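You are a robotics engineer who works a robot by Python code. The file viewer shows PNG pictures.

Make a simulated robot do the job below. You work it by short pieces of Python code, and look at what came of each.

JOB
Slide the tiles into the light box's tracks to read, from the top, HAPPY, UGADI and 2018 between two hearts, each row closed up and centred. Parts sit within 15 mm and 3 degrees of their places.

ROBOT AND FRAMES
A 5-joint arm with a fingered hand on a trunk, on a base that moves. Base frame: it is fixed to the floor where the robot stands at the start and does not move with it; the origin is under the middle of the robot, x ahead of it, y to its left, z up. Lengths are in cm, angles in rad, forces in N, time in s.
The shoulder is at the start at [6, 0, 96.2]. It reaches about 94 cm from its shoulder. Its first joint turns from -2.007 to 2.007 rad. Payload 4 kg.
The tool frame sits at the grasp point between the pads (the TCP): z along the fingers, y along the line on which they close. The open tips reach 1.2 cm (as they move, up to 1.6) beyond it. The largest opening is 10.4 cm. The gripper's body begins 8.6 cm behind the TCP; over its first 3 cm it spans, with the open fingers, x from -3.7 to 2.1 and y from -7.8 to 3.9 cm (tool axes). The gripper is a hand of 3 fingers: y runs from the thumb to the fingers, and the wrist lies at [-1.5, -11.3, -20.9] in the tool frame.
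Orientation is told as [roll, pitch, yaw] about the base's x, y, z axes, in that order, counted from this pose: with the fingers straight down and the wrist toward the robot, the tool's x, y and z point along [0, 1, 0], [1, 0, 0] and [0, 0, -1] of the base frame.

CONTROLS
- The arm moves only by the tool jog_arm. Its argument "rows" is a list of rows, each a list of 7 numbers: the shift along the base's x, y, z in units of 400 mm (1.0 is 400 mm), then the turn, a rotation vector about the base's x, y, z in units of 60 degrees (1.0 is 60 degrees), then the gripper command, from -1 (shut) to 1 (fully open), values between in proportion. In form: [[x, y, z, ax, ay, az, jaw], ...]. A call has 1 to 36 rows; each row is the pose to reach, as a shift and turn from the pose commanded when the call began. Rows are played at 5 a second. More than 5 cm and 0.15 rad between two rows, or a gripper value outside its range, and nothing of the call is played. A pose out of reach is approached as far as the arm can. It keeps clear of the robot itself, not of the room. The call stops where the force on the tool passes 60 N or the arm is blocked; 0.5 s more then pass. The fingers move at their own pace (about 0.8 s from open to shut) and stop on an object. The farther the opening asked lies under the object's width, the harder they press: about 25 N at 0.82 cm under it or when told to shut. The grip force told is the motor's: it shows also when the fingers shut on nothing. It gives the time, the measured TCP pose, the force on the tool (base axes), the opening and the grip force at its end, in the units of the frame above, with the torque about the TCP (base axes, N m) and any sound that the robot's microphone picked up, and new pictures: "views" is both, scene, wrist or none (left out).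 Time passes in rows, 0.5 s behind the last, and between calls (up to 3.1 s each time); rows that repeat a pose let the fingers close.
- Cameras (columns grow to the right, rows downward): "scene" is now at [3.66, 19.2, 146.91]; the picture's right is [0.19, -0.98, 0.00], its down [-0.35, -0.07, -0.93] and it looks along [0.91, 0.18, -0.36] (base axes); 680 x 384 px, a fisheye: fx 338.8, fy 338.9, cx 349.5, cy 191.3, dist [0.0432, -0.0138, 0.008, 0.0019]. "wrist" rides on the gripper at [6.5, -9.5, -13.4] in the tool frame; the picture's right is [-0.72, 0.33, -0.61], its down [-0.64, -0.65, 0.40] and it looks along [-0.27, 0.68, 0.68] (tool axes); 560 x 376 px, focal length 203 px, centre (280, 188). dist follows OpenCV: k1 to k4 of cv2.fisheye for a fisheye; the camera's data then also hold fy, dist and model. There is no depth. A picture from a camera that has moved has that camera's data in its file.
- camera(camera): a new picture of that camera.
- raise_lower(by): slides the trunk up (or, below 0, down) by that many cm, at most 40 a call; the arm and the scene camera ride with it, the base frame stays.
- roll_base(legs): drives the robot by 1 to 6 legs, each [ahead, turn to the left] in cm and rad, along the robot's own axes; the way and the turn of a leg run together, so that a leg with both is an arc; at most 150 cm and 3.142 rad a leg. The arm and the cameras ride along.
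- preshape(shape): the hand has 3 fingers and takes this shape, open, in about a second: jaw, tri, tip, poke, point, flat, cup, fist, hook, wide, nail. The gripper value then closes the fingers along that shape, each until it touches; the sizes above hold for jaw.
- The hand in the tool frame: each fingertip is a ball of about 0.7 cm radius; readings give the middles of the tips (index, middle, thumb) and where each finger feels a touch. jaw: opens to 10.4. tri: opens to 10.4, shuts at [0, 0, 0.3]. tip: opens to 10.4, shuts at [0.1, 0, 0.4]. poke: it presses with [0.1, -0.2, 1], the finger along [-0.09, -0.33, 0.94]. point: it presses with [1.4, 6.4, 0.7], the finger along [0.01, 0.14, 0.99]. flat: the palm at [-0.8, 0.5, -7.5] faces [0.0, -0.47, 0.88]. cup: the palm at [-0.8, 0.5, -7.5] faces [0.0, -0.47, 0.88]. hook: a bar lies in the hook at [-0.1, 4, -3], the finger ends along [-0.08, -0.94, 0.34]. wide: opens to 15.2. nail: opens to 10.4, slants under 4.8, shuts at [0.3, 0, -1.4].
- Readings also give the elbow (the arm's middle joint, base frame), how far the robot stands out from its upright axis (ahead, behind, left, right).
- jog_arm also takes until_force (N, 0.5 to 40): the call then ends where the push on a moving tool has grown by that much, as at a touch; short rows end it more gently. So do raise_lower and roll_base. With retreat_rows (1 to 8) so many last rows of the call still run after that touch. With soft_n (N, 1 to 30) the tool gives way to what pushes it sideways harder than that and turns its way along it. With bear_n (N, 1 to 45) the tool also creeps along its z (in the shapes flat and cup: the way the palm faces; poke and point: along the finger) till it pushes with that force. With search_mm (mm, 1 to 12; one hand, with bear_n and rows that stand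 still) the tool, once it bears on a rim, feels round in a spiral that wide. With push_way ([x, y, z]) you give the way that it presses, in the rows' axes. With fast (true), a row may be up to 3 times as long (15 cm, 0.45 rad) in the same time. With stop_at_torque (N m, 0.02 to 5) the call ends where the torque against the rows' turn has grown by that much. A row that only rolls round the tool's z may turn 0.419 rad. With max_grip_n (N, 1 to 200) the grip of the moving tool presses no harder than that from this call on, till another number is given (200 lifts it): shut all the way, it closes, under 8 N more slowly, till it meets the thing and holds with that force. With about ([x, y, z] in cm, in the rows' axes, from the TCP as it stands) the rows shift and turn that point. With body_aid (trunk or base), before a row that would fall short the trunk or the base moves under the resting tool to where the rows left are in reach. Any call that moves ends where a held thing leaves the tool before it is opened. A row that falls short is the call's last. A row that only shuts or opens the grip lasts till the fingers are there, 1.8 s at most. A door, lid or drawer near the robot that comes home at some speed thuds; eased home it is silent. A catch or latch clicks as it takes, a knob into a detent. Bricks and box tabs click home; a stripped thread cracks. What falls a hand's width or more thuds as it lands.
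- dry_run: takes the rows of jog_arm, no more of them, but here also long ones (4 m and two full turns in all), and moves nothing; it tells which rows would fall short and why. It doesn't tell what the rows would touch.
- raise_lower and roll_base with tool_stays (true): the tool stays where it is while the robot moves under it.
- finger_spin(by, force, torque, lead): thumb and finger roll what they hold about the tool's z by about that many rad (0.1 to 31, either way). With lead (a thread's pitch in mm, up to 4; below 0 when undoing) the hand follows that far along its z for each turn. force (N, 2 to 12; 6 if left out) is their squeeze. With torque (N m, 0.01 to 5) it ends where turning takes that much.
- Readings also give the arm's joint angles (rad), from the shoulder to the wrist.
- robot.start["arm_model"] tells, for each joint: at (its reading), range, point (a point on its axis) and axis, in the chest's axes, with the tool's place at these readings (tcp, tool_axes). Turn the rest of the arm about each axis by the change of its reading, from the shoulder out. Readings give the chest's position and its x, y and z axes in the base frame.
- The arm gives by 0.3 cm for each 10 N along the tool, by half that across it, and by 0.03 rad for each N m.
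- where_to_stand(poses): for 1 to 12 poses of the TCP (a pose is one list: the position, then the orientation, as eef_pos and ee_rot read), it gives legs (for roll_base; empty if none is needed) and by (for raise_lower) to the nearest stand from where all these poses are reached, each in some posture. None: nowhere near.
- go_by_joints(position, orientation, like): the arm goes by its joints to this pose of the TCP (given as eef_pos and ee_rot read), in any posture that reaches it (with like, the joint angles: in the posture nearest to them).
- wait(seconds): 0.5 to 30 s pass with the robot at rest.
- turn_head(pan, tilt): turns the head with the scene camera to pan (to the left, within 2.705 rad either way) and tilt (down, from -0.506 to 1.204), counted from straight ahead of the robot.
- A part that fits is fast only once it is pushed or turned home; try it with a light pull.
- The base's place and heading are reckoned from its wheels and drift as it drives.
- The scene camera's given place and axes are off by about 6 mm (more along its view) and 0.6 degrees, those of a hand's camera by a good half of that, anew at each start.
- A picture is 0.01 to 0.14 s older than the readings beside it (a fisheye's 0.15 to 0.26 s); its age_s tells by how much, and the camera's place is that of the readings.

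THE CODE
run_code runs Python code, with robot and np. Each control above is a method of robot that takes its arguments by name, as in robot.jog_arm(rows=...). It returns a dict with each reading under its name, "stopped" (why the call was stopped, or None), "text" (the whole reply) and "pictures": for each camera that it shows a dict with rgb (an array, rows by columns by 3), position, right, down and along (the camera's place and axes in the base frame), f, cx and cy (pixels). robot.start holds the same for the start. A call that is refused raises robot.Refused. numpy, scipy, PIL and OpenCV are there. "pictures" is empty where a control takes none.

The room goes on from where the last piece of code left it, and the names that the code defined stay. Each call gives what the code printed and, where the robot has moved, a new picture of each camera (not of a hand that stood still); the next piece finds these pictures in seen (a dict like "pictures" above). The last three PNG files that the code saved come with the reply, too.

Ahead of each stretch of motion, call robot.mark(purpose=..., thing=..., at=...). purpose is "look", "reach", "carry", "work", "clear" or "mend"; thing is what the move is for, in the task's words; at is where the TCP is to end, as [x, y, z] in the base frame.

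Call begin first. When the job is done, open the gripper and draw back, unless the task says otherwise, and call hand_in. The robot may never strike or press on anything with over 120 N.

Request:
begin()

```text
The code runs in /workdir/runs/start0.
time: 0.0
eef_pos: [24.76, -46.8, 74.31]
ee_rot: [-0.009, 0.0, -1.206]
force: [-0.8, -0.1, -0.2]
torque: [-0.01, 0.03, 0.05]
opening: 10.36
finger_force: 0.0
shape: jaw
fingertips: [[0.58, 5.84, 0.25], [-1.13, 5.9, 0.41], [-0.04, -5.87, 0.16]]
joint angles: [1.216, 0.473, 0.0, 2.168, 0.0, -0.145, -0.014]
elbow: [12.45, -17.77, 124.59]
trunk travel left (down, up): [-47.5, 51.5]
robot x, y, heading: [0.13, -0.21, 0.002]
stands out: [28.8, 28.6, 32.6, 54.6]
chest position: [-0.01, 0.0, 96.1]
chest axes: [[1.0, 0.0, 0.0], [0.0, 1.0, 0.0], [0.0, 0.0, 1.0]]
head pan, tilt: [0.195, 0.37]
at 0 s; pictures: scene, wrist
```

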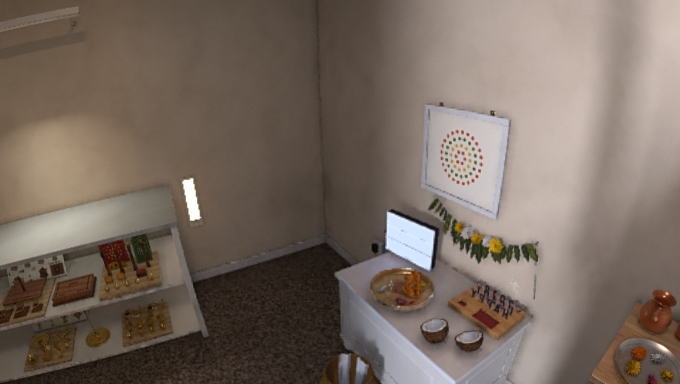

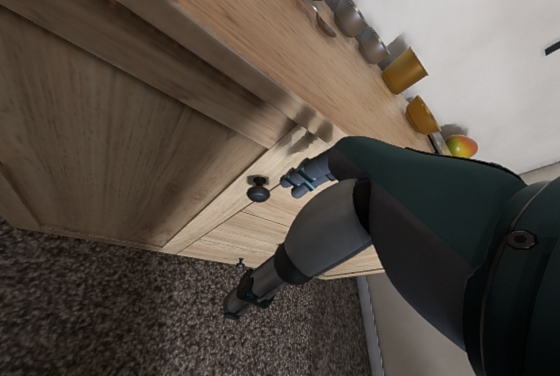

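```python
import json, PIL.Image as I, cv2
s=robot.start
print(s.keys())
for k,v in s.items():
    if k not in('pictures','text'): print(k,v)
for k,v in s['pictures'].items():
    print(k,{a:b for a,b in v.items() if a!='rgb'})
im=s['pictures']['scene']['rgb']
I.fromarray(im[180:384,320:560]).resize((1200,1020),I.BICUBIC).save('a.png')
```

```text
dict_keys(['stopped', 'text', 'time', 'eef_pos', 'ee_rot', 'force', 'torque', 'opening', 'finger_force', 'shape', 'fingertips', 'joint angles', 'elbow', 'trunk travel left (down, up)', 'robot x, y, heading', 'stands out', 'chest position', 'chest axes', 'head pan, tilt', 'pictures', 'arm_model'])
stopped None
time 0.0
eef_pos [24.76, -46.8, 74.31]
ee_rot [-0.009, 0.0, -1.206]
force [-0.8, -0.1, -0.2]
torque [-0.01, 0.03, 0.05]
opening 10.36
finger_force 0.0
shape jaw
fingertips [[0.58, 5.84, 0.25], [-1.13, 5.9, 0.41], [-0.04, -5.87, 0.16]]
joint angles [1.216, 0.473, 0.0, 2.168, 0.0, -0.145, -0.014]
elbow [12.45, -17.77, 124.59]
trunk travel left (down, up) [-47.5, 51.5]
robot x, y, heading [0.13, -0.21, 0.002]
stands out [28.8, 28.6, 32.6, 54.6]
chest position [-0.01, 0.0, 96.1]
chest axes [[1.0, 0.0, 0.0], [0.0, 1.0, 0.0], [0.0, 0.0, 1.0]]
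head pan, tilt [0.195, 0.37]
arm_model {'at': [1.21684, 0.47368, 0.0, 2.16787, 0.0, -0.14556, -0.01379], 'range': [[-1.95477, 1.95477], [-0.31416, 2.70526], [0.0, 0.0], [0.03491, 2.56563], [0.0, 0.0], [-2.00713, 2.00713], [-3.00197, 3.00197]], 'point': [[6.0, 0.0, -9.99], [6.0, 0.0, 0.01], [7.61, -4.35, 9.07], [12.52, -17.63, 28.5], [15.54, -25.81, 20.34], [19.55, -36.66, -0.82], [21.01, -40.61, -6.41]], 'axis': [[0.0, 0.0, -1.0], [0.938, 0.3466, 0.0], [0.0, 0.0, 0.0], [0.938, 0.3466, 0.0], [0.0, 0.0, 0.0], [0.938, 0.3466, 0.0], [0.2085, -0.5645, -0.7987]], 'slides': [False, False, False, False, False, False, False], 'tcp': [24.84, -46.78, -21.76], 'tool_axes': [[0.9341, 0.3569, -0.0084], [0.3569, -0.9341, -0.0001], [-0.0078, -0.0029, -1.0]]}
scene {'position': array([  3.66,  19.2 , 146.91]), 'right': array([ 0.1947, -0.9809,  0.    ]), 'down': array([-0.354 , -0.0702, -0.9326]), 'along': array([ 0.9148,  0.1816, -0.3609]), 'f': 338.8, 'cx': 349.5, 'cy': 191.3, 'fy': 338.9, 'dist': array([ 0.0432, -0.0138,  0.008 ,  0.0019]), 'model': 'fisheye', 'age_s': 0.181}
wrist {'position': array([ 27.71, -35.56,  87.76]), 'right': array([-0.5514, -0.5595,  0.6187]), 'down': array([-0.8342,  0.3804, -0.3993]), 'along': array([-0.0119, -0.7364, -0.6765]), 'f': 202.7, 'cx': 280.0, 'cy': 188.0, 'age_s': 0.035}
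at 0 s; pictures: a.png
```

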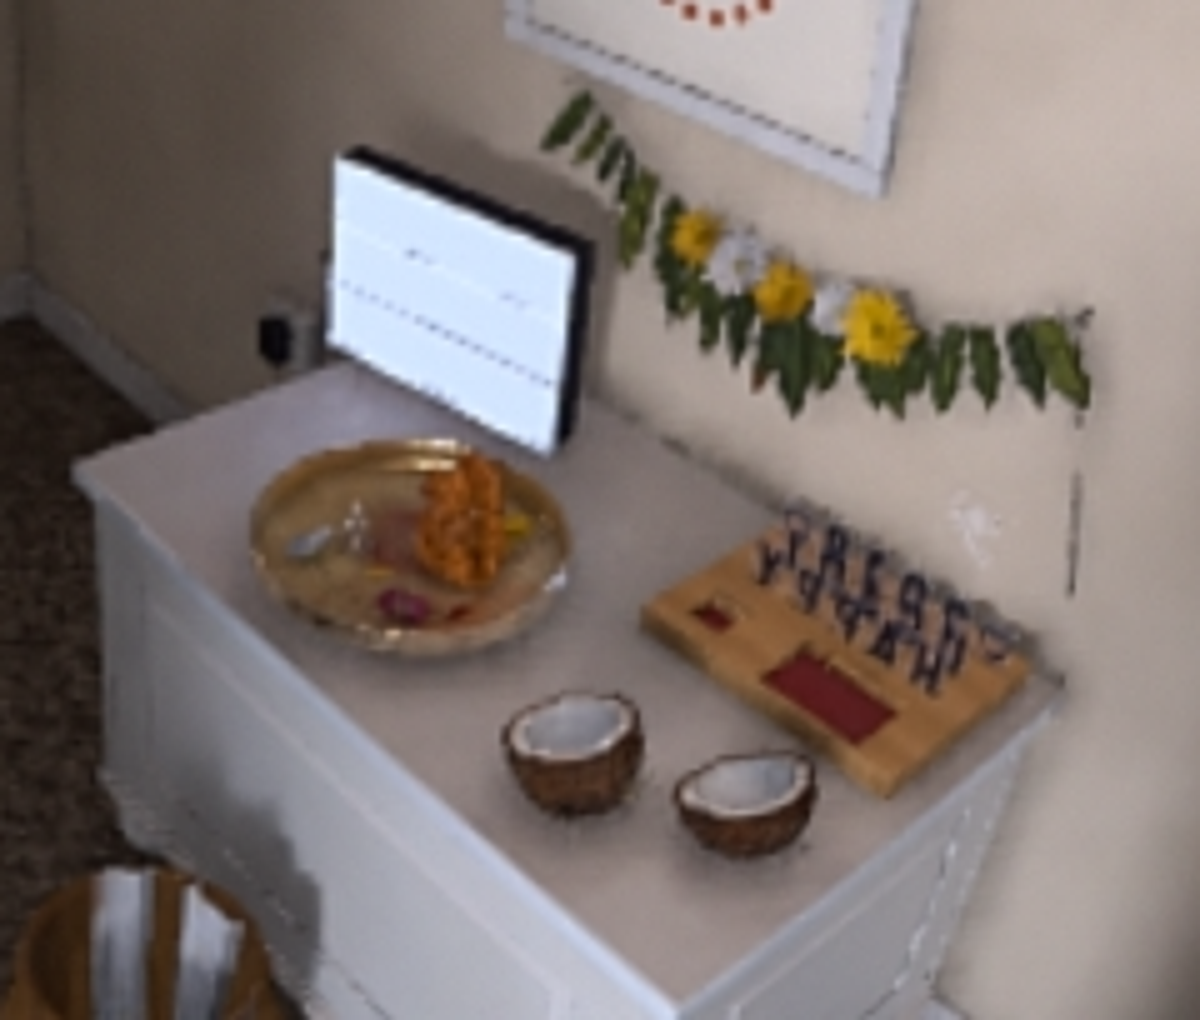

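```python
def ray(p,u,v):
    u=np.asarray(u,float);v=np.asarray(v,float)
    if p.get('model')=='fisheye':
        K=np.array([[p['f'],0,p['cx']],[0,p['fy'],p['cy']],[0,0,1]])
        xy=cv2.fisheye.undistortPoints(np.array([[[float(u),float(v)]]]),K,np.array(p['dist']))[0,0]
    else:
        xy=np.array([(u-p['cx'])/p['f'],(v-p['cy'])/p['f']])
    d=xy[0]*p['right']+xy[1]*p['down']+p['along']
    return d/np.linalg.norm(d)
def hit(p,u,v,z):
    d=ray(p,u,v);o=np.array(p['position']);return o+d*(z-o[2])/d[2]
def hitpl(p,u,v,pt,n):
    d=ray(p,u,v);o=np.array(p['position']);return o+d*np.dot(np.array(pt)-o,n)/np.dot(d,n)
def proj(p,X):
    X=np.atleast_2d(np.array(X,float))-p['position']
    c=np.stack([X@p['right'],X@p['down'],X@p['along']],1)
    if p.get('model')=='fisheye':
        r=np.hypot(c[:,0],c[:,1]);th=np.arctan2(r,c[:,2]);k=p['dist']
        td=th*(1+k[0]*th**2+k[1]*th**4+k[2]*th**6+k[3]*th**8)
        s=td/np.maximum(r,1e-9)
        return np.stack([p['f']*c[:,0]*s+p['cx'],p['fy']*c[:,1]*s+p['cy']],1)
    return np.stack([p['f']*c[:,0]/c[:,2]+p['cx'],p['f']*c[:,1]/c[:,2]+p['cy']],1)
def tri(obs):
    A=np.zeros((3,3));b=np.zeros(3)
    for p,u,v in obs:
        d=ray(p,u,v);M=np.eye(3)-np.outer(d,d);A+=M;b+=M@p['position']
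    X=np.linalg.solve(A,b)
    return X,[np.round(proj(p,X)[0]-[u,v],1) for p,u,v in obs]
def crop(p,x0,y0,x1,y1,s,name,grid=True):
    im=p['rgb'][y0:y1,x0:x1]
    im=cv2.resize(im,None,fx=s,fy=s,interpolation=cv2.INTER_CUBIC)
    if grid:
        st=10 if (x1-x0)<200 else 20
        for x in range((x0//st+1)*st,x1,st):
            X=int((x-x0+.5)*s);cv2.line(im,(X,0),(X,8),(255,255,0),1);cv2.putText(im,str(x),(X-12,20),0,0.35,(255,255,0),1)
        for y in range((y0//st+1)*st,y1,st):
            Y=int((y-y0+.5)*s);cv2.line(im,(0,Y),(8,Y),(255,255,0),1);cv2.putText(im,str(y),(10,Y+4),0,0.35,(255,255,0),1)
    I.fromarray(im).save(name)
np.set_printoptions(precision=2,suppress=True,linewidth=160)
S0=s['pictures']['scene']
for z in (60,70,80):
    print(z,[hit(S0,*q,z) for q in [(335,273),(455,383),(533,319),(390,252)]])
print('floor',hit(S0,326,243,0),hit(S0,342,340,0),hit(S0,207,337,0))
robot.mark(purpose='look',thing='cabinet and floor round it',at=s['eef_pos'])
r=robot.turn_head(pan=-0.25,tilt=0.8)
S1=r['pictures']['scene']
```

```text
60 [array([124.43,  49.72,  60.  ]), array([71.77,  0.01, 60.  ]), array([103.93, -33.04,  60.  ]), array([146.94,  27.39,  60.  ])]
70 [array([110.53,  46.21,  70.  ]), array([63.94,  2.22, 70.  ]), array([ 92.39, -27.03,  70.  ]), array([130.45,  26.45,  70.  ])]
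80 [array([96.64, 42.7 , 80.  ]), array([56.1 ,  4.42, 80.  ]), array([ 80.85, -21.02,  80.  ]), array([113.97,  25.51,  80.  ])]
floor [250.31  88.94   0.  ] [141.47  50.99   0.  ] [121.93 129.83   0.  ]
at 1 s; pictures: scene, wrist
```

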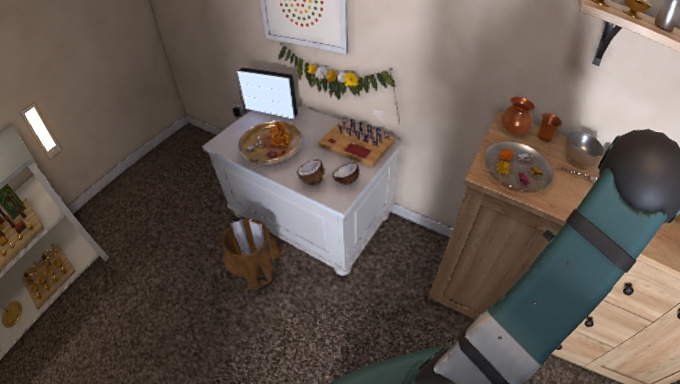

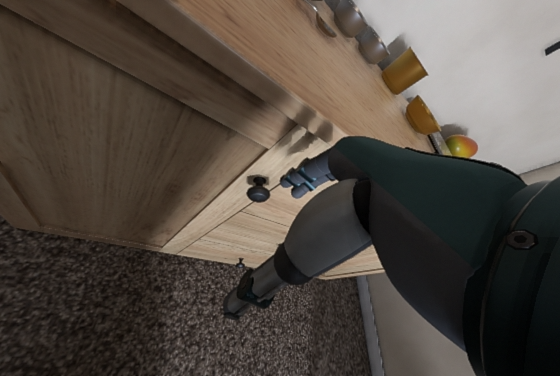

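```python
crop(S1,180,50,420,300,5,'a.png')
print({a:b for a,b in S1.items() if a!='rgb'})
print('floor', [hit(S1,*q,0) for q in [(342,275),(391,213),(452,238),(188,122),(430,296),(255,288),(105,259)]])
for z in (45,50,55,60):
    print(z,[hit(S1,*q,z) for q in [(203,147),(344,215),(400,146),(250,113)]])
```

```text
{'position': array([  2.21,  15.18, 142.91]), 'right': array([-0.25, -0.97, -0.  ]), 'down': array([-0.69,  0.18, -0.7 ]), 'along': array([ 0.68, -0.17, -0.72]), 'f': 338.8, 'cx': 349.5, 'cy': 191.3, 'fy': 338.9, 'dist': array([ 0.04, -0.01,  0.01,  0.  ]), 'model': 'fisheye', 'age_s': 0.182}
floor [array([83.26, -1.87,  0.  ]), array([114.72, -37.51,   0.  ]), array([ 89.49, -63.7 ,   0.  ]), array([245.8 ,  88.68,   0.  ]), array([ 61.16, -38.86,   0.  ]), array([85.57, 40.45,  0.  ]), array([119.16, 130.1 ,   0.  ])]
45 [array([142.12,  54.31,  45.  ]), array([82.82, -3.34, 45.  ]), array([117.23, -38.78,  45.  ]), array([165.99,  29.56,  45.  ])]
50 [array([134.97,  52.31,  50.  ]), array([78.7 , -2.39, 50.  ]), array([111.35, -36.03,  50.  ]), array([157.63,  28.82,  50.  ])]
55 [array([127.83,  50.31,  55.  ]), array([74.59, -1.45, 55.  ]), array([105.48, -33.27,  55.  ]), array([149.26,  28.09,  55.  ])]
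60 [array([120.68,  48.32,  60.  ]), array([70.47, -0.5 , 60.  ]), array([ 99.61, -30.52,  60.  ]), array([140.9 ,  27.36,  60.  ])]
at 1 s; pictures: a.png
```

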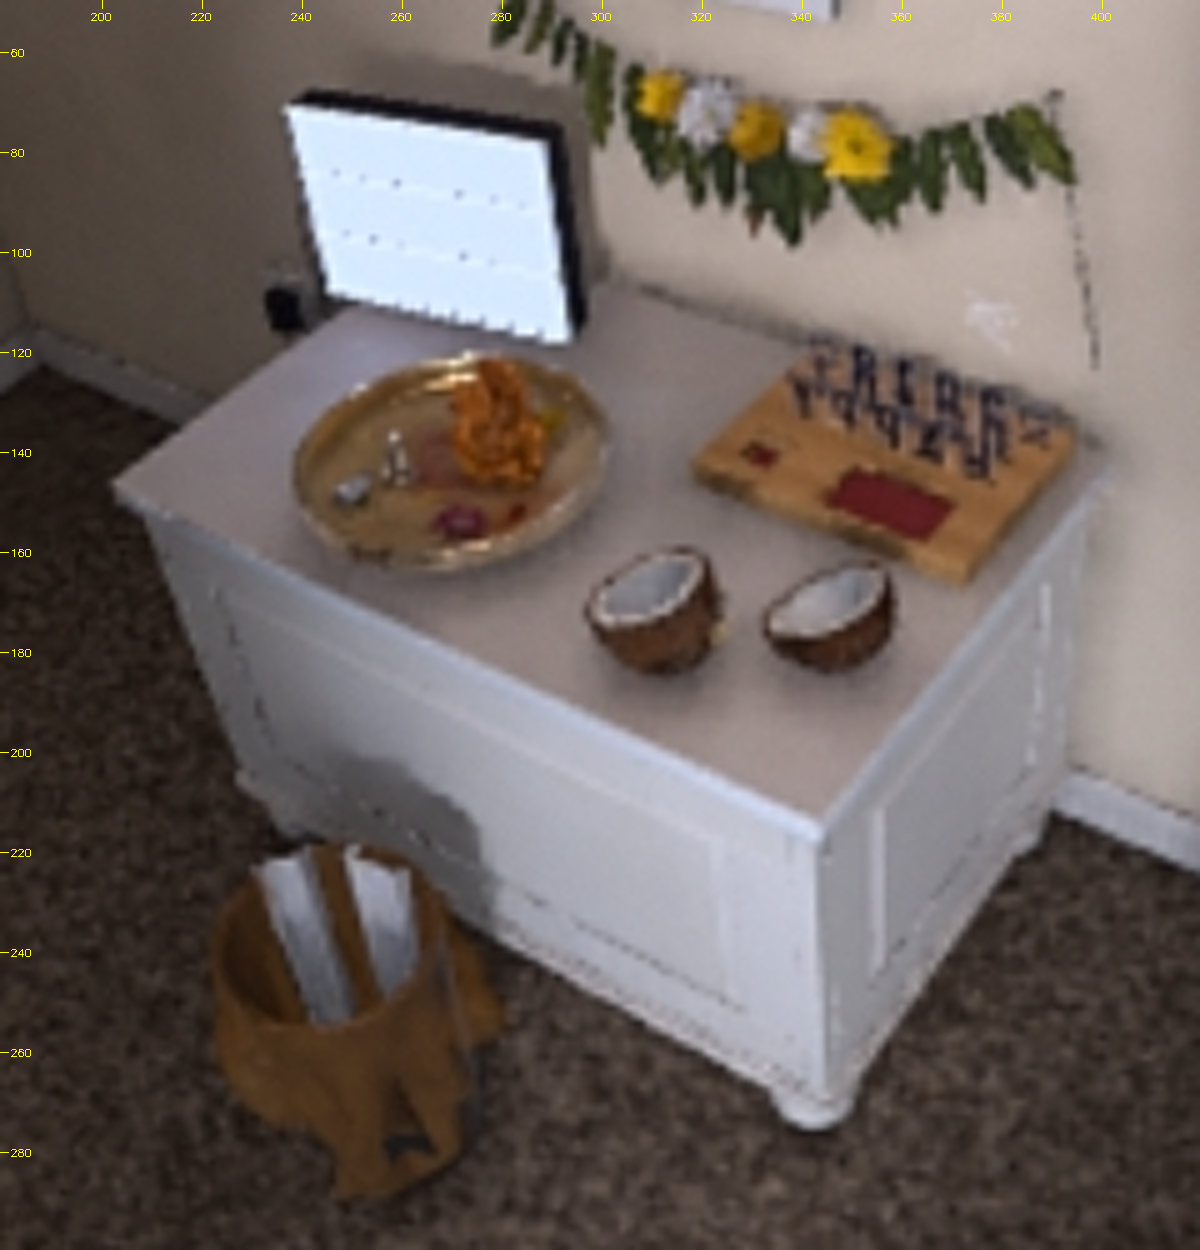

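```python
from scipy.spatial.transform import Rotation as Ro
from scipy.optimize import least_squares
AM=s['arm_model']
R0=np.array([[0,1,0],[1,0,0],[0,0,-1.]]).T
def rpy2R(r): return Ro.from_euler('xyz',r).as_matrix()@R0
def R2rpy(R): return Ro.from_matrix(R@R0.T).as_euler('xyz')
print(rpy2R(s['ee_rot']).T, AM['tool_axes'])
JI=[0,1,3,5,6]
def fk(q,full=False):
    R=np.eye(3);t=np.zeros(3);pts=[]
    for i,j in enumerate(JI):
        a=np.array(AM['axis'][j]);a=a/np.linalg.norm(a);p=np.array(AM['point'][j])
        pts.append(R@p+t)
        Rj=Ro.from_rotvec(a*(q[i]-AM['at'][j])).as_matrix()
        t=R@(p-Rj@p)+t;R=R@Rj
    T=np.array(AM['tool_axes']).T
    if full: return R@np.array(AM['tcp'])+t,R@T,pts
    return R@np.array(AM['tcp'])+t,R@T
print(fk([0,0,0.035,0,0],True))
z=46
for n,q in dict(bl=(245,109),br=(293,118.5),brb=(297,114),rk1=(319,146),rk2=(373,166),rk3=(395,138),c1=(311,180),c2=(345,180),plate=(270,150)).items(): print(n,hit(S1,*q,z))
a=hit(S1,245,109,z);b=hit(S1,293,118.5,z);t=(a-b)/np.linalg.norm(a-b);n=np.array([t[1],-t[0],0]);print(t,n,np.degrees(np.arctan2(n[1],n[0])))
print(hitpl(S1,237,71,a,n),hitpl(S1,289,78,a,n))
crop(S1,310,105,405,175,12,'a.png')
crop(S0,440,275,535,345,12,'b.png')
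```

```text
[[ 0.93  0.36 -0.01]
 [ 0.36 -0.93  0.  ]
 [-0.01 -0.   -1.  ]] [[0.9341, 0.3569, -0.0084], [0.3569, -0.9341, -0.0001], [-0.0078, -0.0029, -1.0]]
(array([11.58,  1.51, 92.91]), array([[ 0.  , -0.78,  0.63],
       [ 1.  ,  0.  , -0.  ],
       [ 0.  ,  0.63,  0.78]]), [array([ 6.  ,  0.  , -9.99]), array([6.  , 0.  , 0.01]), array([ 9.73,  0.01, 33.94]), array([ 7.23,  0.  , 69.5 ]), array([ 7.47,  0.  , 76.5 ])])
bl [169.56  32.16  46.  ]
br [151.69   7.09  46.  ]
brb [155.41   4.5   46.  ]
rk1 [125.25  -1.8   46.  ]
rk2 [105.68 -21.82  46.  ]
rk3 [122.45 -38.09  46.  ]
c1 [103.74   5.61  46.  ]
c2 [100.21  -8.03  46.  ]
plate [128.44  20.84  46.  ]
[0.58 0.81 0.  ] [ 0.81 -0.58  0.  ] -35.4862366423069
[169.61  32.22  69.53] [151.43   6.72  69.57]
at 1 s; pictures: a.png, b.png
```

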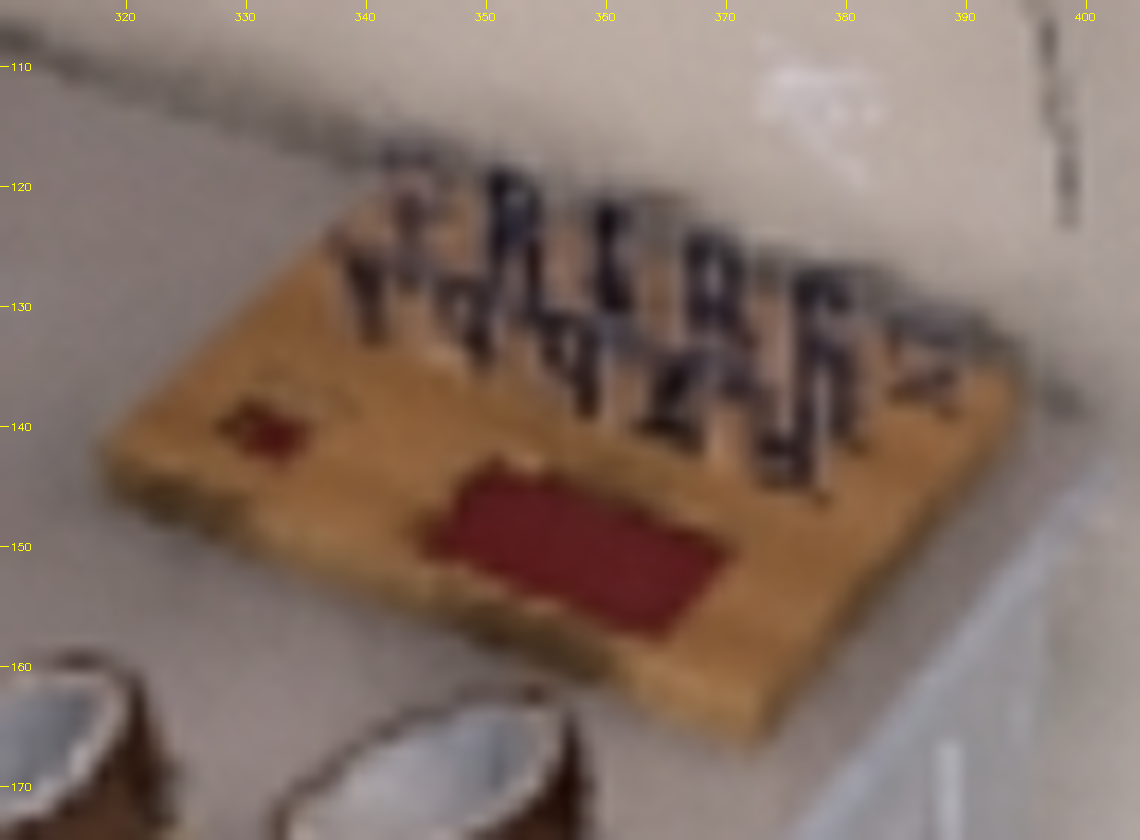

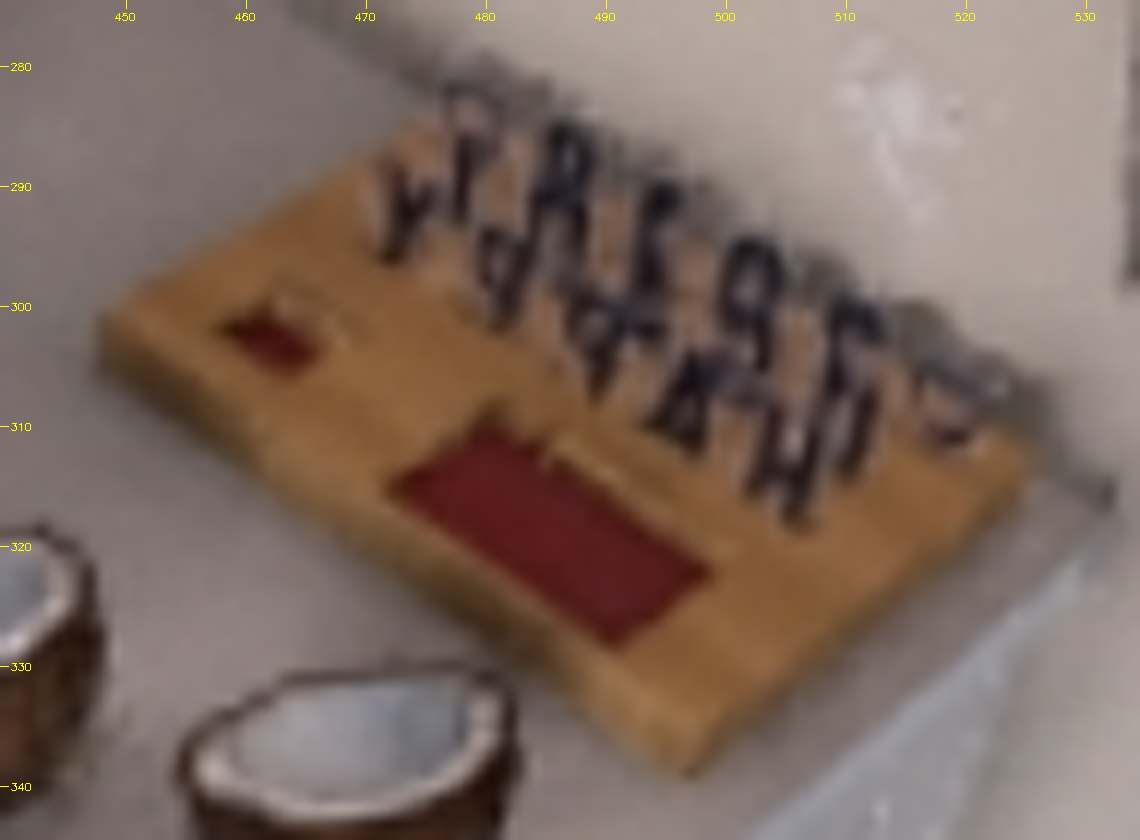

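```python
robot.mark(purpose='look',thing='own base and the floor',at=s['eef_pos'])
r=robot.turn_head(pan=0.0,tilt=1.2)
S2=r['pictures']['scene']
print({a:b for a,b in S2.items() if a!='rgb'})
crop(S2,0,0,680,384,2,'a.png')
```

```text
{'position': array([ -0.2 ,  17.28, 140.  ]), 'right': array([-0., -1., -0.]), 'down': array([-0.93,  0.  , -0.36]), 'along': array([ 0.36, -0.  , -0.93]), 'f': 338.8, 'cx': 349.5, 'cy': 191.3, 'fy': 338.9, 'dist': array([ 0.04, -0.01,  0.01,  0.  ]), 'model': 'fisheye', 'age_s': 0.187}
at 3 s; pictures: scene, wrist, a.png
```

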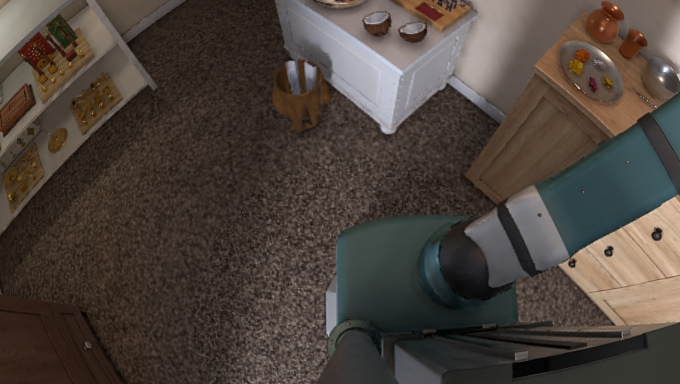

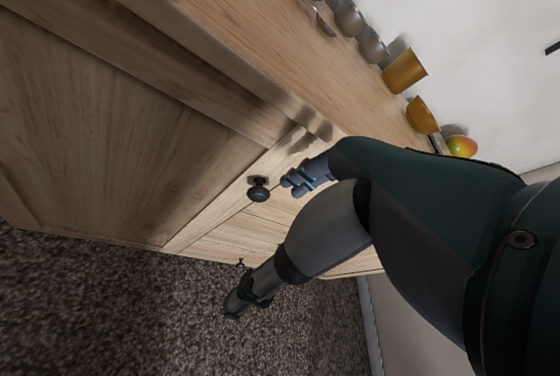

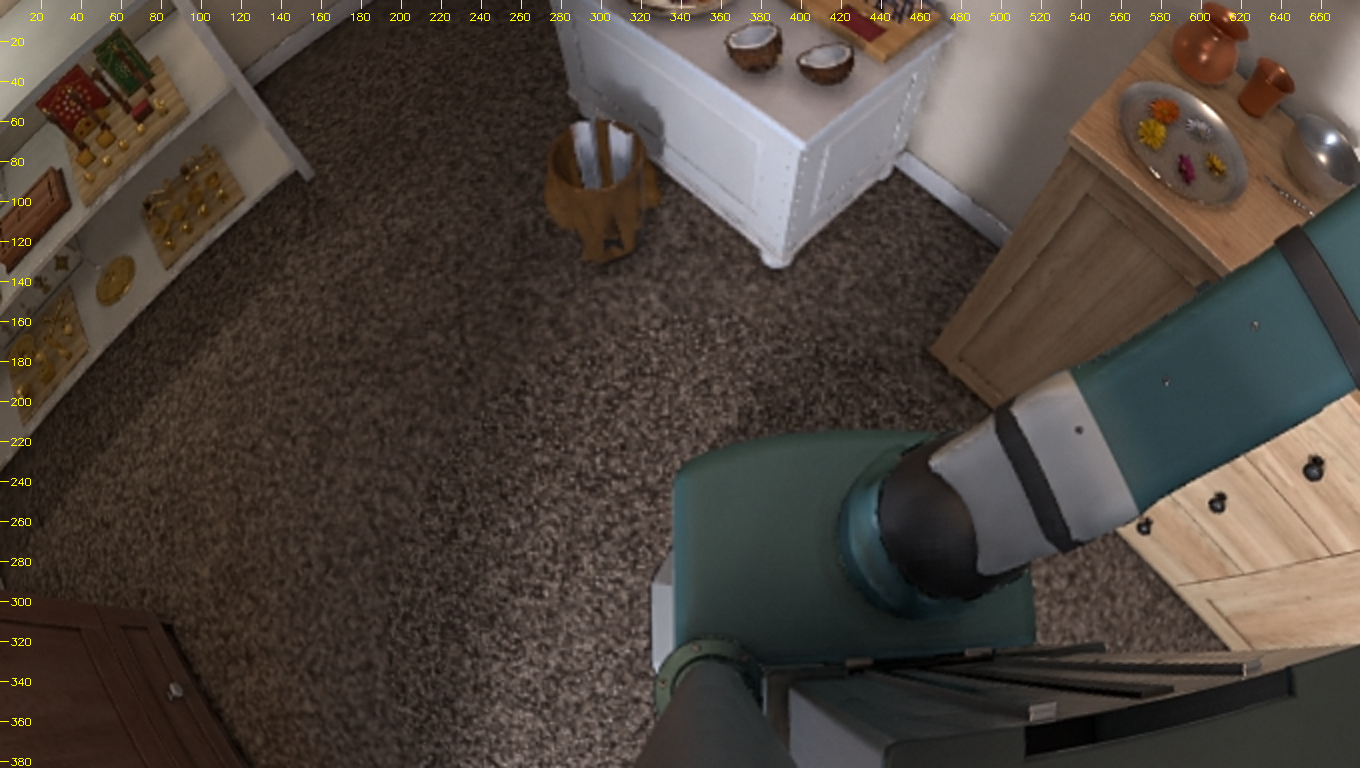

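```python
for z in (0,15,25,35,75,82):
    print(z,[hit(S2,*q,z)[:2] for q in [(338,236),(380,218),(440,215),(337,320),(517,320),(326,292),(326,330)]])
print('floor',[hit(S2,*q,0)[:2] for q in [(388,134),(466,176),(300,131),(292,128),(315,128),(281,113),(330,103),(157,89),(88,314)]])
for z in (15,20,25,30):
    print(z,[hit(S2,*q,z)[:2] for q in [(274,80),(299,95),(323,78),(300,60)]])
crop(S2,250,40,350,140,8,'a.png')
```

```text
0 [array([33.74, 22.14]), array([41.68,  4.09]), array([ 42.82, -22.66]), array([-1.32, 22.3 ]), array([ -5.31, -54.71]), array([10.08, 26.85]), array([-5.43, 26.69])]
15 [array([30.11, 21.62]), array([37.19,  5.5 ]), array([ 38.21, -18.38]), array([-1.2 , 21.76]), array([ -4.76, -47.  ]), array([ 8.97, 25.83]), array([-4.87, 25.68])]
25 [array([27.68, 21.27]), array([34.2 ,  6.44]), array([ 35.14, -15.53]), array([-1.12, 21.4 ]), array([ -4.39, -41.86]), array([ 8.24, 25.14]), array([-4.49, 25.01])]
35 [array([25.26, 20.92]), array([31.21,  7.39]), array([ 32.06, -12.67]), array([-1.04, 21.05]), array([ -4.03, -36.71]), array([ 7.51, 24.46]), array([-4.12, 24.34])]
75 [array([15.56, 19.53]), array([19.24, 11.16]), array([19.77, -1.26]), array([-0.72, 19.61]), array([ -2.57, -16.14]), array([ 4.57, 21.72]), array([-2.63, 21.65])]
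82 [array([13.86, 19.29]), array([17.15, 11.81]), array([17.62,  0.73]), array([-0.66, 19.36]), array([ -2.32, -12.55]), array([ 4.06, 21.25]), array([-2.37, 21.18])]
floor [array([83.55, -1.27]), array([ 61.69, -37.26]), array([85.36, 41.19]), array([87.15, 45.26]), array([86.95, 33.95]), array([96.21, 51.61]), array([101.83,  27.06]), array([118.16, 129.61]), array([ -9.32, 143.42])]
15 [array([105.39,  53.37]), array([95.77, 40.47]), array([105.74,  29.76]), array([117.93,  41.71])]
20 [array([101.17,  51.92]), array([91.93, 39.54]), array([101.51,  29.26]), array([113.2 ,  40.73])]
25 [array([96.95, 50.48]), array([88.09, 38.61]), array([97.27, 28.76]), array([108.48,  39.76])]
30 [array([92.72, 49.04]), array([84.25, 37.68]), array([93.03, 28.26]), array([103.75,  38.78])]
at 3 s; pictures: a.png
```

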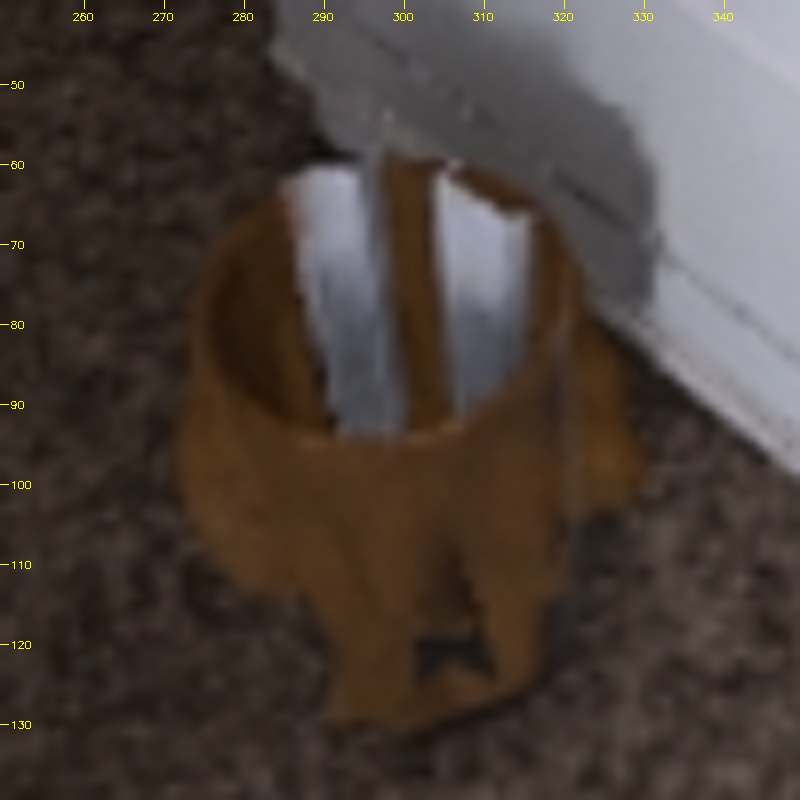

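```python
C0=np.array([82,-3.]);ang=np.radians(44);E1=np.array([np.cos(ang),np.sin(ang)]);E2=np.array([np.sin(ang),-np.cos(ang)])
def uw(p): d=np.array(p)[:2]-C0;return np.array([d@E1,d@E2])
def sim(legs,st):
    x,y,h=st;out=[]
    for a,t in legs:
        for i in range(20):
            x+=a/20*np.cos(h+t/40);y+=a/20*np.sin(h+t/40);h+=t/20;out.append((x,y,h))
    return np.array(out)
legs=[[0,0.9],[37,0],[26,-1.45]]
P=sim(legs,(0,0,0))
print(P[-1],uw(P[-1]),np.degrees(P[-1,2])+46)
obs=np.array([[85.4,41.2],[87,45.3],[87,34],[96,51.6],[101.8,27],[83.5,-1.3],[61.7,-37.3]])
dm=[]
for x,y,h in P:
    d=obs-[x,y];l=np.c_[d@[np.cos(h),np.sin(h)],d@[-np.sin(h),np.cos(h)]]
    dm.append(np.hypot(np.maximum(abs(l[:,0])-28.8,0),np.maximum(abs(l[:,1])-23,0)))
print(np.min(dm,0))
robot.mark(purpose='reach',thing='stand in front of the light box and tile rack',at=[41,-18,74])
r=robot.roll_base(legs=legs);print(r['text'])
r=robot.turn_head(pan=0.05,tilt=0.85)
S3=r['pictures']['scene']
crop(S3,0,0,680,384,2,'a.png')
```

```text
[46.42 33.12 -0.55] [ -0.5 -50.7] 14.487321267804731
[ 3.97  7.06  5.34 17.99 21.62 20.8  35.24]
time: 10.7
eef_pos: [44.6, -21.88, 74.4]
ee_rot: [-0.009, 0.001, -1.75]
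force: [0.2, 0.6, -0.3]
torque: [0.0, -0.02, -0.01]
opening: 10.36
finger_force: 0.1
shape: jaw
fingertips: [[0.58, 5.84, 0.25], [-1.13, 5.9, 0.41], [-0.04, -5.87, 0.16]]
joint angles: [1.216, 0.475, 0.0, 2.168, 0.0, -0.147, -0.014]
elbow: [49.35, 9.2, 124.67]
trunk travel left (down, up): [-47.5, 51.5]
robot x, y, heading: [47.51, 31.28, -0.542]
stands out: [28.8, 28.6, 32.6, 54.6]
chest position: [47.51, 30.93, 96.14]
chest axes: [[0.8554, -0.5179, 0.0001], [0.5179, 0.8554, 0.0001], [-0.0001, 0.0, 1.0]]
head pan, tilt: [0.0, 1.201]
cut short: leg 3
at 12 s; pictures: scene, wrist, a.png
```

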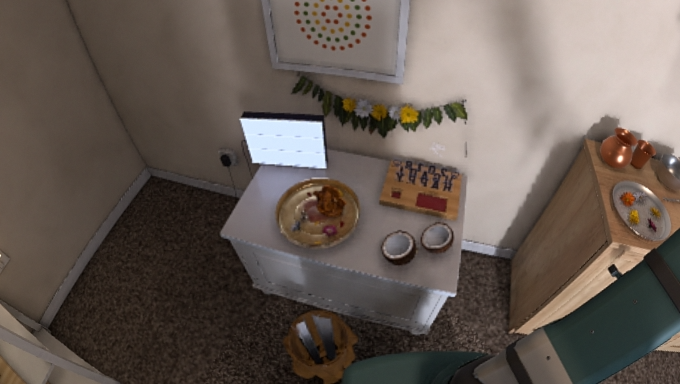

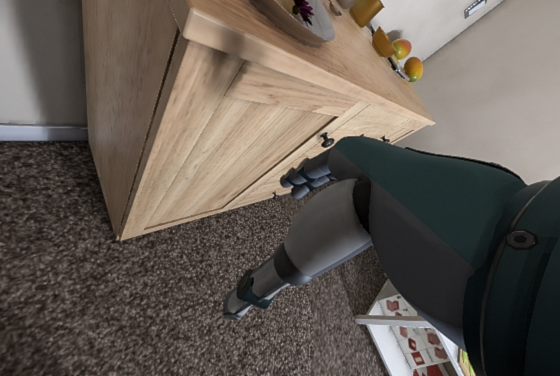

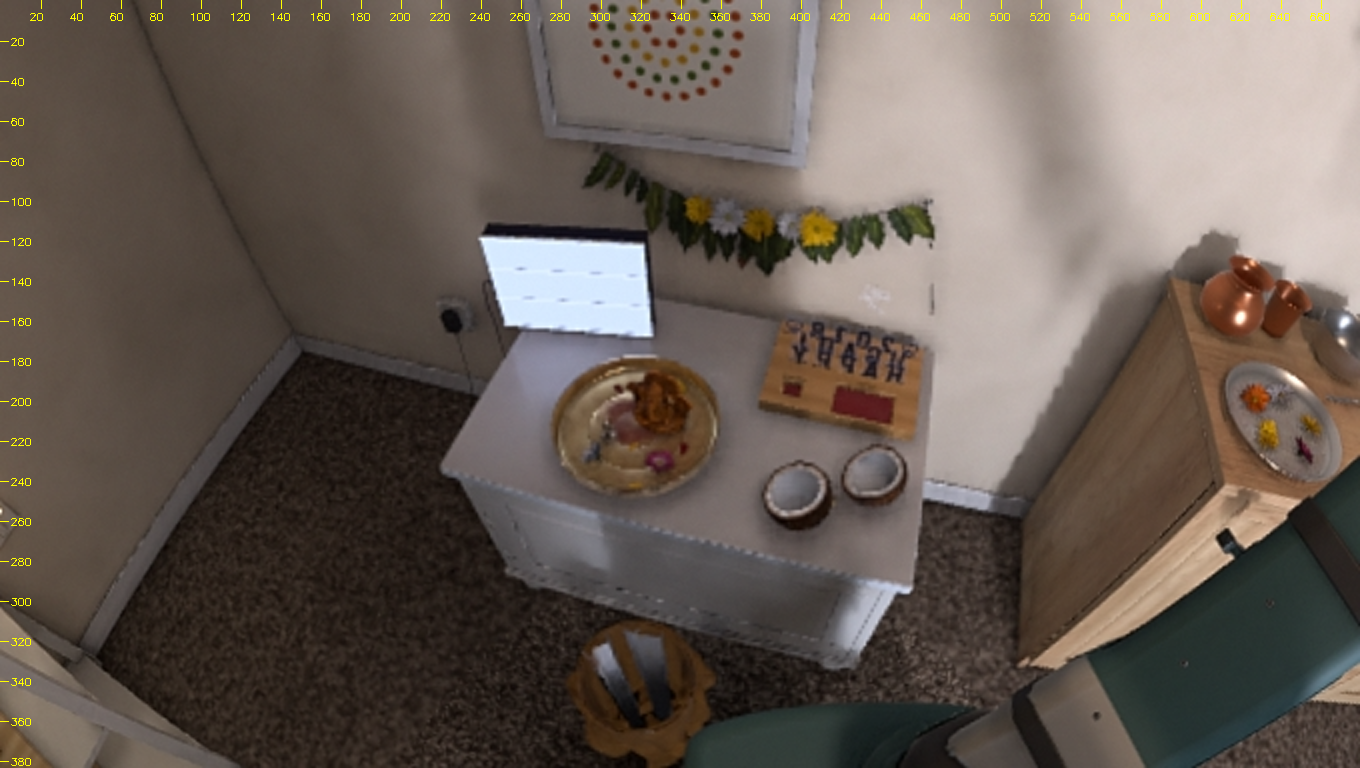

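```python
crop(S3,230,100,340,180,11,'a.png')
crop(S3,370,150,480,230,11,'b.png')
crop(S1,225,55,310,130,12,'c.png')
print({a:b for a,b in S3.items() if a!='rgb'})
for n,a,b in [('FL',(203,147),(221,234)),('FR',(344,215),(456,293)),('BR',(400,146),(466,175)),('boxTL',(237,71),(240.5,118.5)),('boxTR',(289,78),(322.5,121.5)),('boxBL',(245,109),(252.5,163.5)),('boxBR',(293,118.5),(326,168.5)),('rackFL',(319,146),(379.5,204)),('rackFR',(373,166),(456,219))]:
    X,e=tri([(S1,*a),(S3,*b)]);print(n,X,uw(X),e)
```

```text
{'position': array([ 58.61,  44.92, 142.48]), 'right': array([-0.48, -0.88, -0.  ]), 'down': array([-0.66,  0.36, -0.66]), 'along': array([ 0.58, -0.31, -0.75]), 'f': 338.8, 'cx': 349.5, 'cy': 191.3, 'fy': 338.9, 'dist': array([ 0.04, -0.01,  0.01,  0.  ]), 'model': 'fisheye', 'age_s': 0.204}
FL [134.89  53.35  49.46] [77.19 -3.79] [array([-1.8,  1.4]), array([ 1.9, -2.4])]
FR [79.02 -2.53 49.71] [-1.82 -2.41] [array([ 0.2, -0.2]), array([-0.2,  0.3])]
BR [116.42 -38.95  47.09] [-0.21 49.77] [array([ 1.4, -2.5]), array([-1.2,  3.1])]
boxTL [165.87  32.54  70.44] [85.02 32.7 ] [array([-1.1,  1.5]), array([ 1.1, -2.3])]
boxTR [147.69   7.33  70.84] [54.43 38.2 ] [array([-0.7,  1.2]), array([ 0.7, -1.7])]
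boxBL [164.98  32.54  47.89] [84.38 32.07] [array([-1.3,  1.5]), array([ 1.3, -2.2])]
boxBR [146.1    7.84  49.08] [53.64 36.73] [array([-0.8,  1.1]), array([ 0.7, -1.5])]
rackFL [120.5   -0.85  49.35] [29.19 25.2 ] [array([-0.6,  0.8]), array([ 0.6, -1.1])]
rackFR [100.95 -20.07  50.34] [ 1.77 25.44] [array([-0.1,  0.2]), array([ 0.1, -0.3])]
at 12 s; pictures: a.png, b.png, c.png
```

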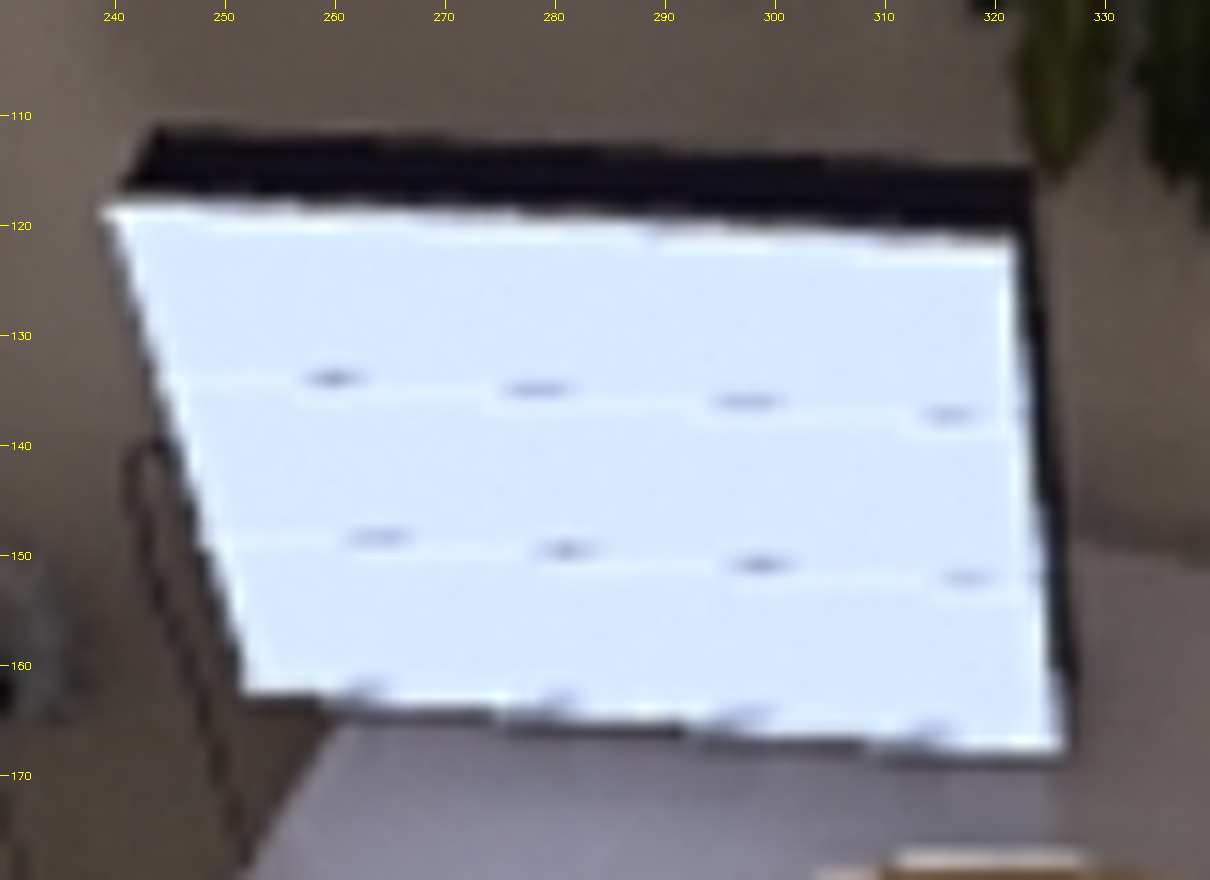

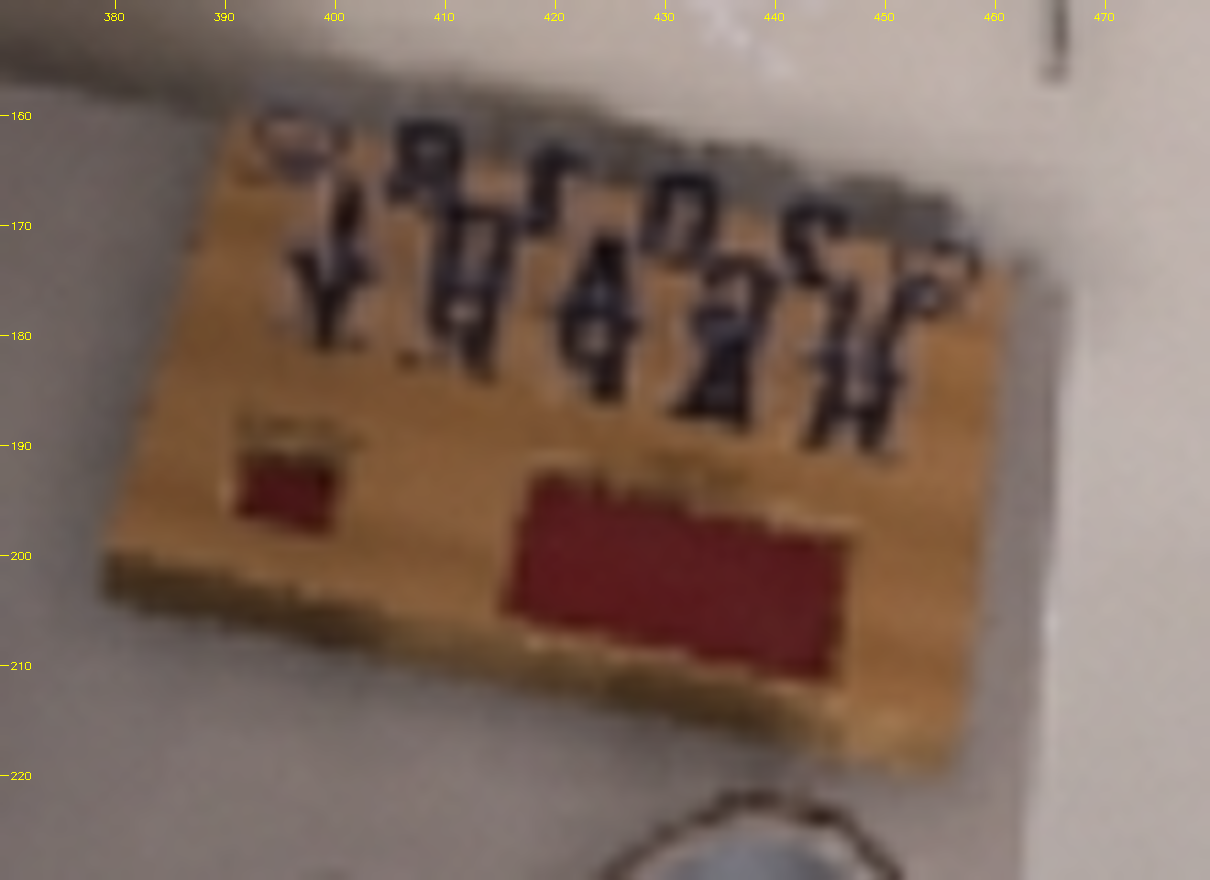

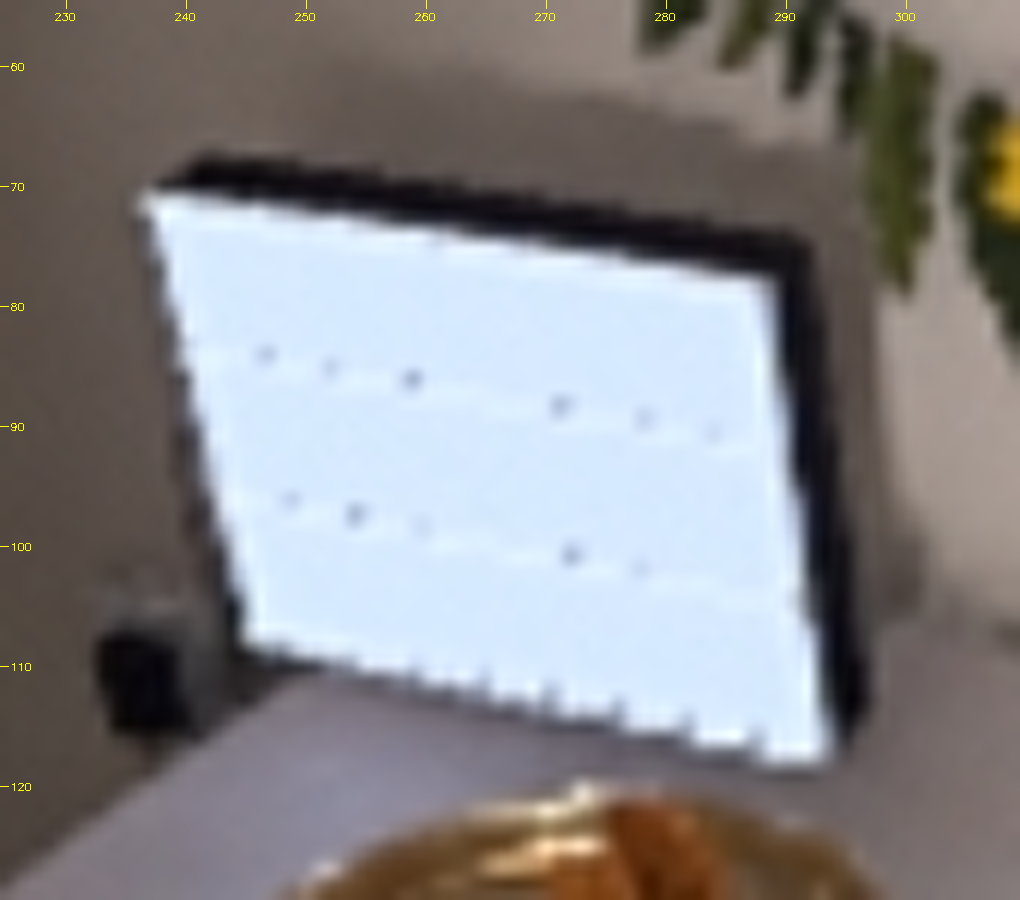

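```python
robot.mark(purpose='look',thing='gap between base, bag and cabinet',at=[44.6,-21.9,74.4])
r=robot.turn_head(pan=0.05,tilt=1.2)
S4=r['pictures']['scene']
crop(S4,220,130,480,340,5,'a.png')
def rob(p,st):
    d=np.array(p)[:2]-st[:2];h=st[2];return np.array([d@[np.cos(h),np.sin(h)],d@[-np.sin(h),np.cos(h)]])
st=np.array(r['robot x, y, heading']);print(st,r['chest position'])
for q in [(419,333),(265,292),(428,329),(257,288)]: X=hit(S3,*q,0);print(q,X,uw(X),rob(X,st))
for z in (46,47,48,49): print(z,[uw(hit(S3,*q,z)) for q in [(221,234),(456,293),(466,175)]],[uw(hit(S1,*q,z)) for q in [(203,147),(344,215),(400,146)]])
print('wall',[uw(hit(S3,*q,0)) for q in [(465,251),(508,260),(152,176),(235,198)]])
```

```text
[47.51 31.28 -0.54] [47.52, 30.93, 96.14]
(419, 333) [83.21 -2.26  0.  ] [1.39 0.31] [ 47.88 -10.32]
(265, 292) [132.86  49.01   0.  ] [72.72 -2.08] [63.98 59.22]
(428, 329) [82.66 -6.68  0.  ] [-2.08  3.11] [ 49.69 -14.38]
(257, 288) [136.45  51.74   0.  ] [77.19 -1.55] [65.64 63.4 ]
46 [array([79.6 , -3.21]), array([-2.58, -0.38]), array([-0.78, 52.89])] [array([81.75, -0.17]), array([-0.11,  0.11]), array([ 0.02, 49.  ])]
47 [array([78.95, -3.7 ]), array([-2.38, -0.91]), array([-0.6 , 51.82])] [array([80.45, -0.87]), array([-0.57, -0.6 ]), array([-0.44, 47.79])]
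48 [array([78.29, -4.19]), array([-2.18, -1.43]), array([-0.42, 50.75])] [array([79.14, -1.58]), array([-1.03, -1.31]), array([-0.9 , 46.57])]
49 [array([77.64, -4.68]), array([-1.98, -1.95]), array([-0.24, 49.67])] [array([77.84, -2.28]), array([-1.49, -2.02]), array([-1.36, 45.36])]
wall [array([-13.17,  47.9 ]), array([-36.48,  48.53]), array([181.01,  42.04]), array([114.86,  43.83])]
at 13 s; pictures: scene, wrist, a.png
```

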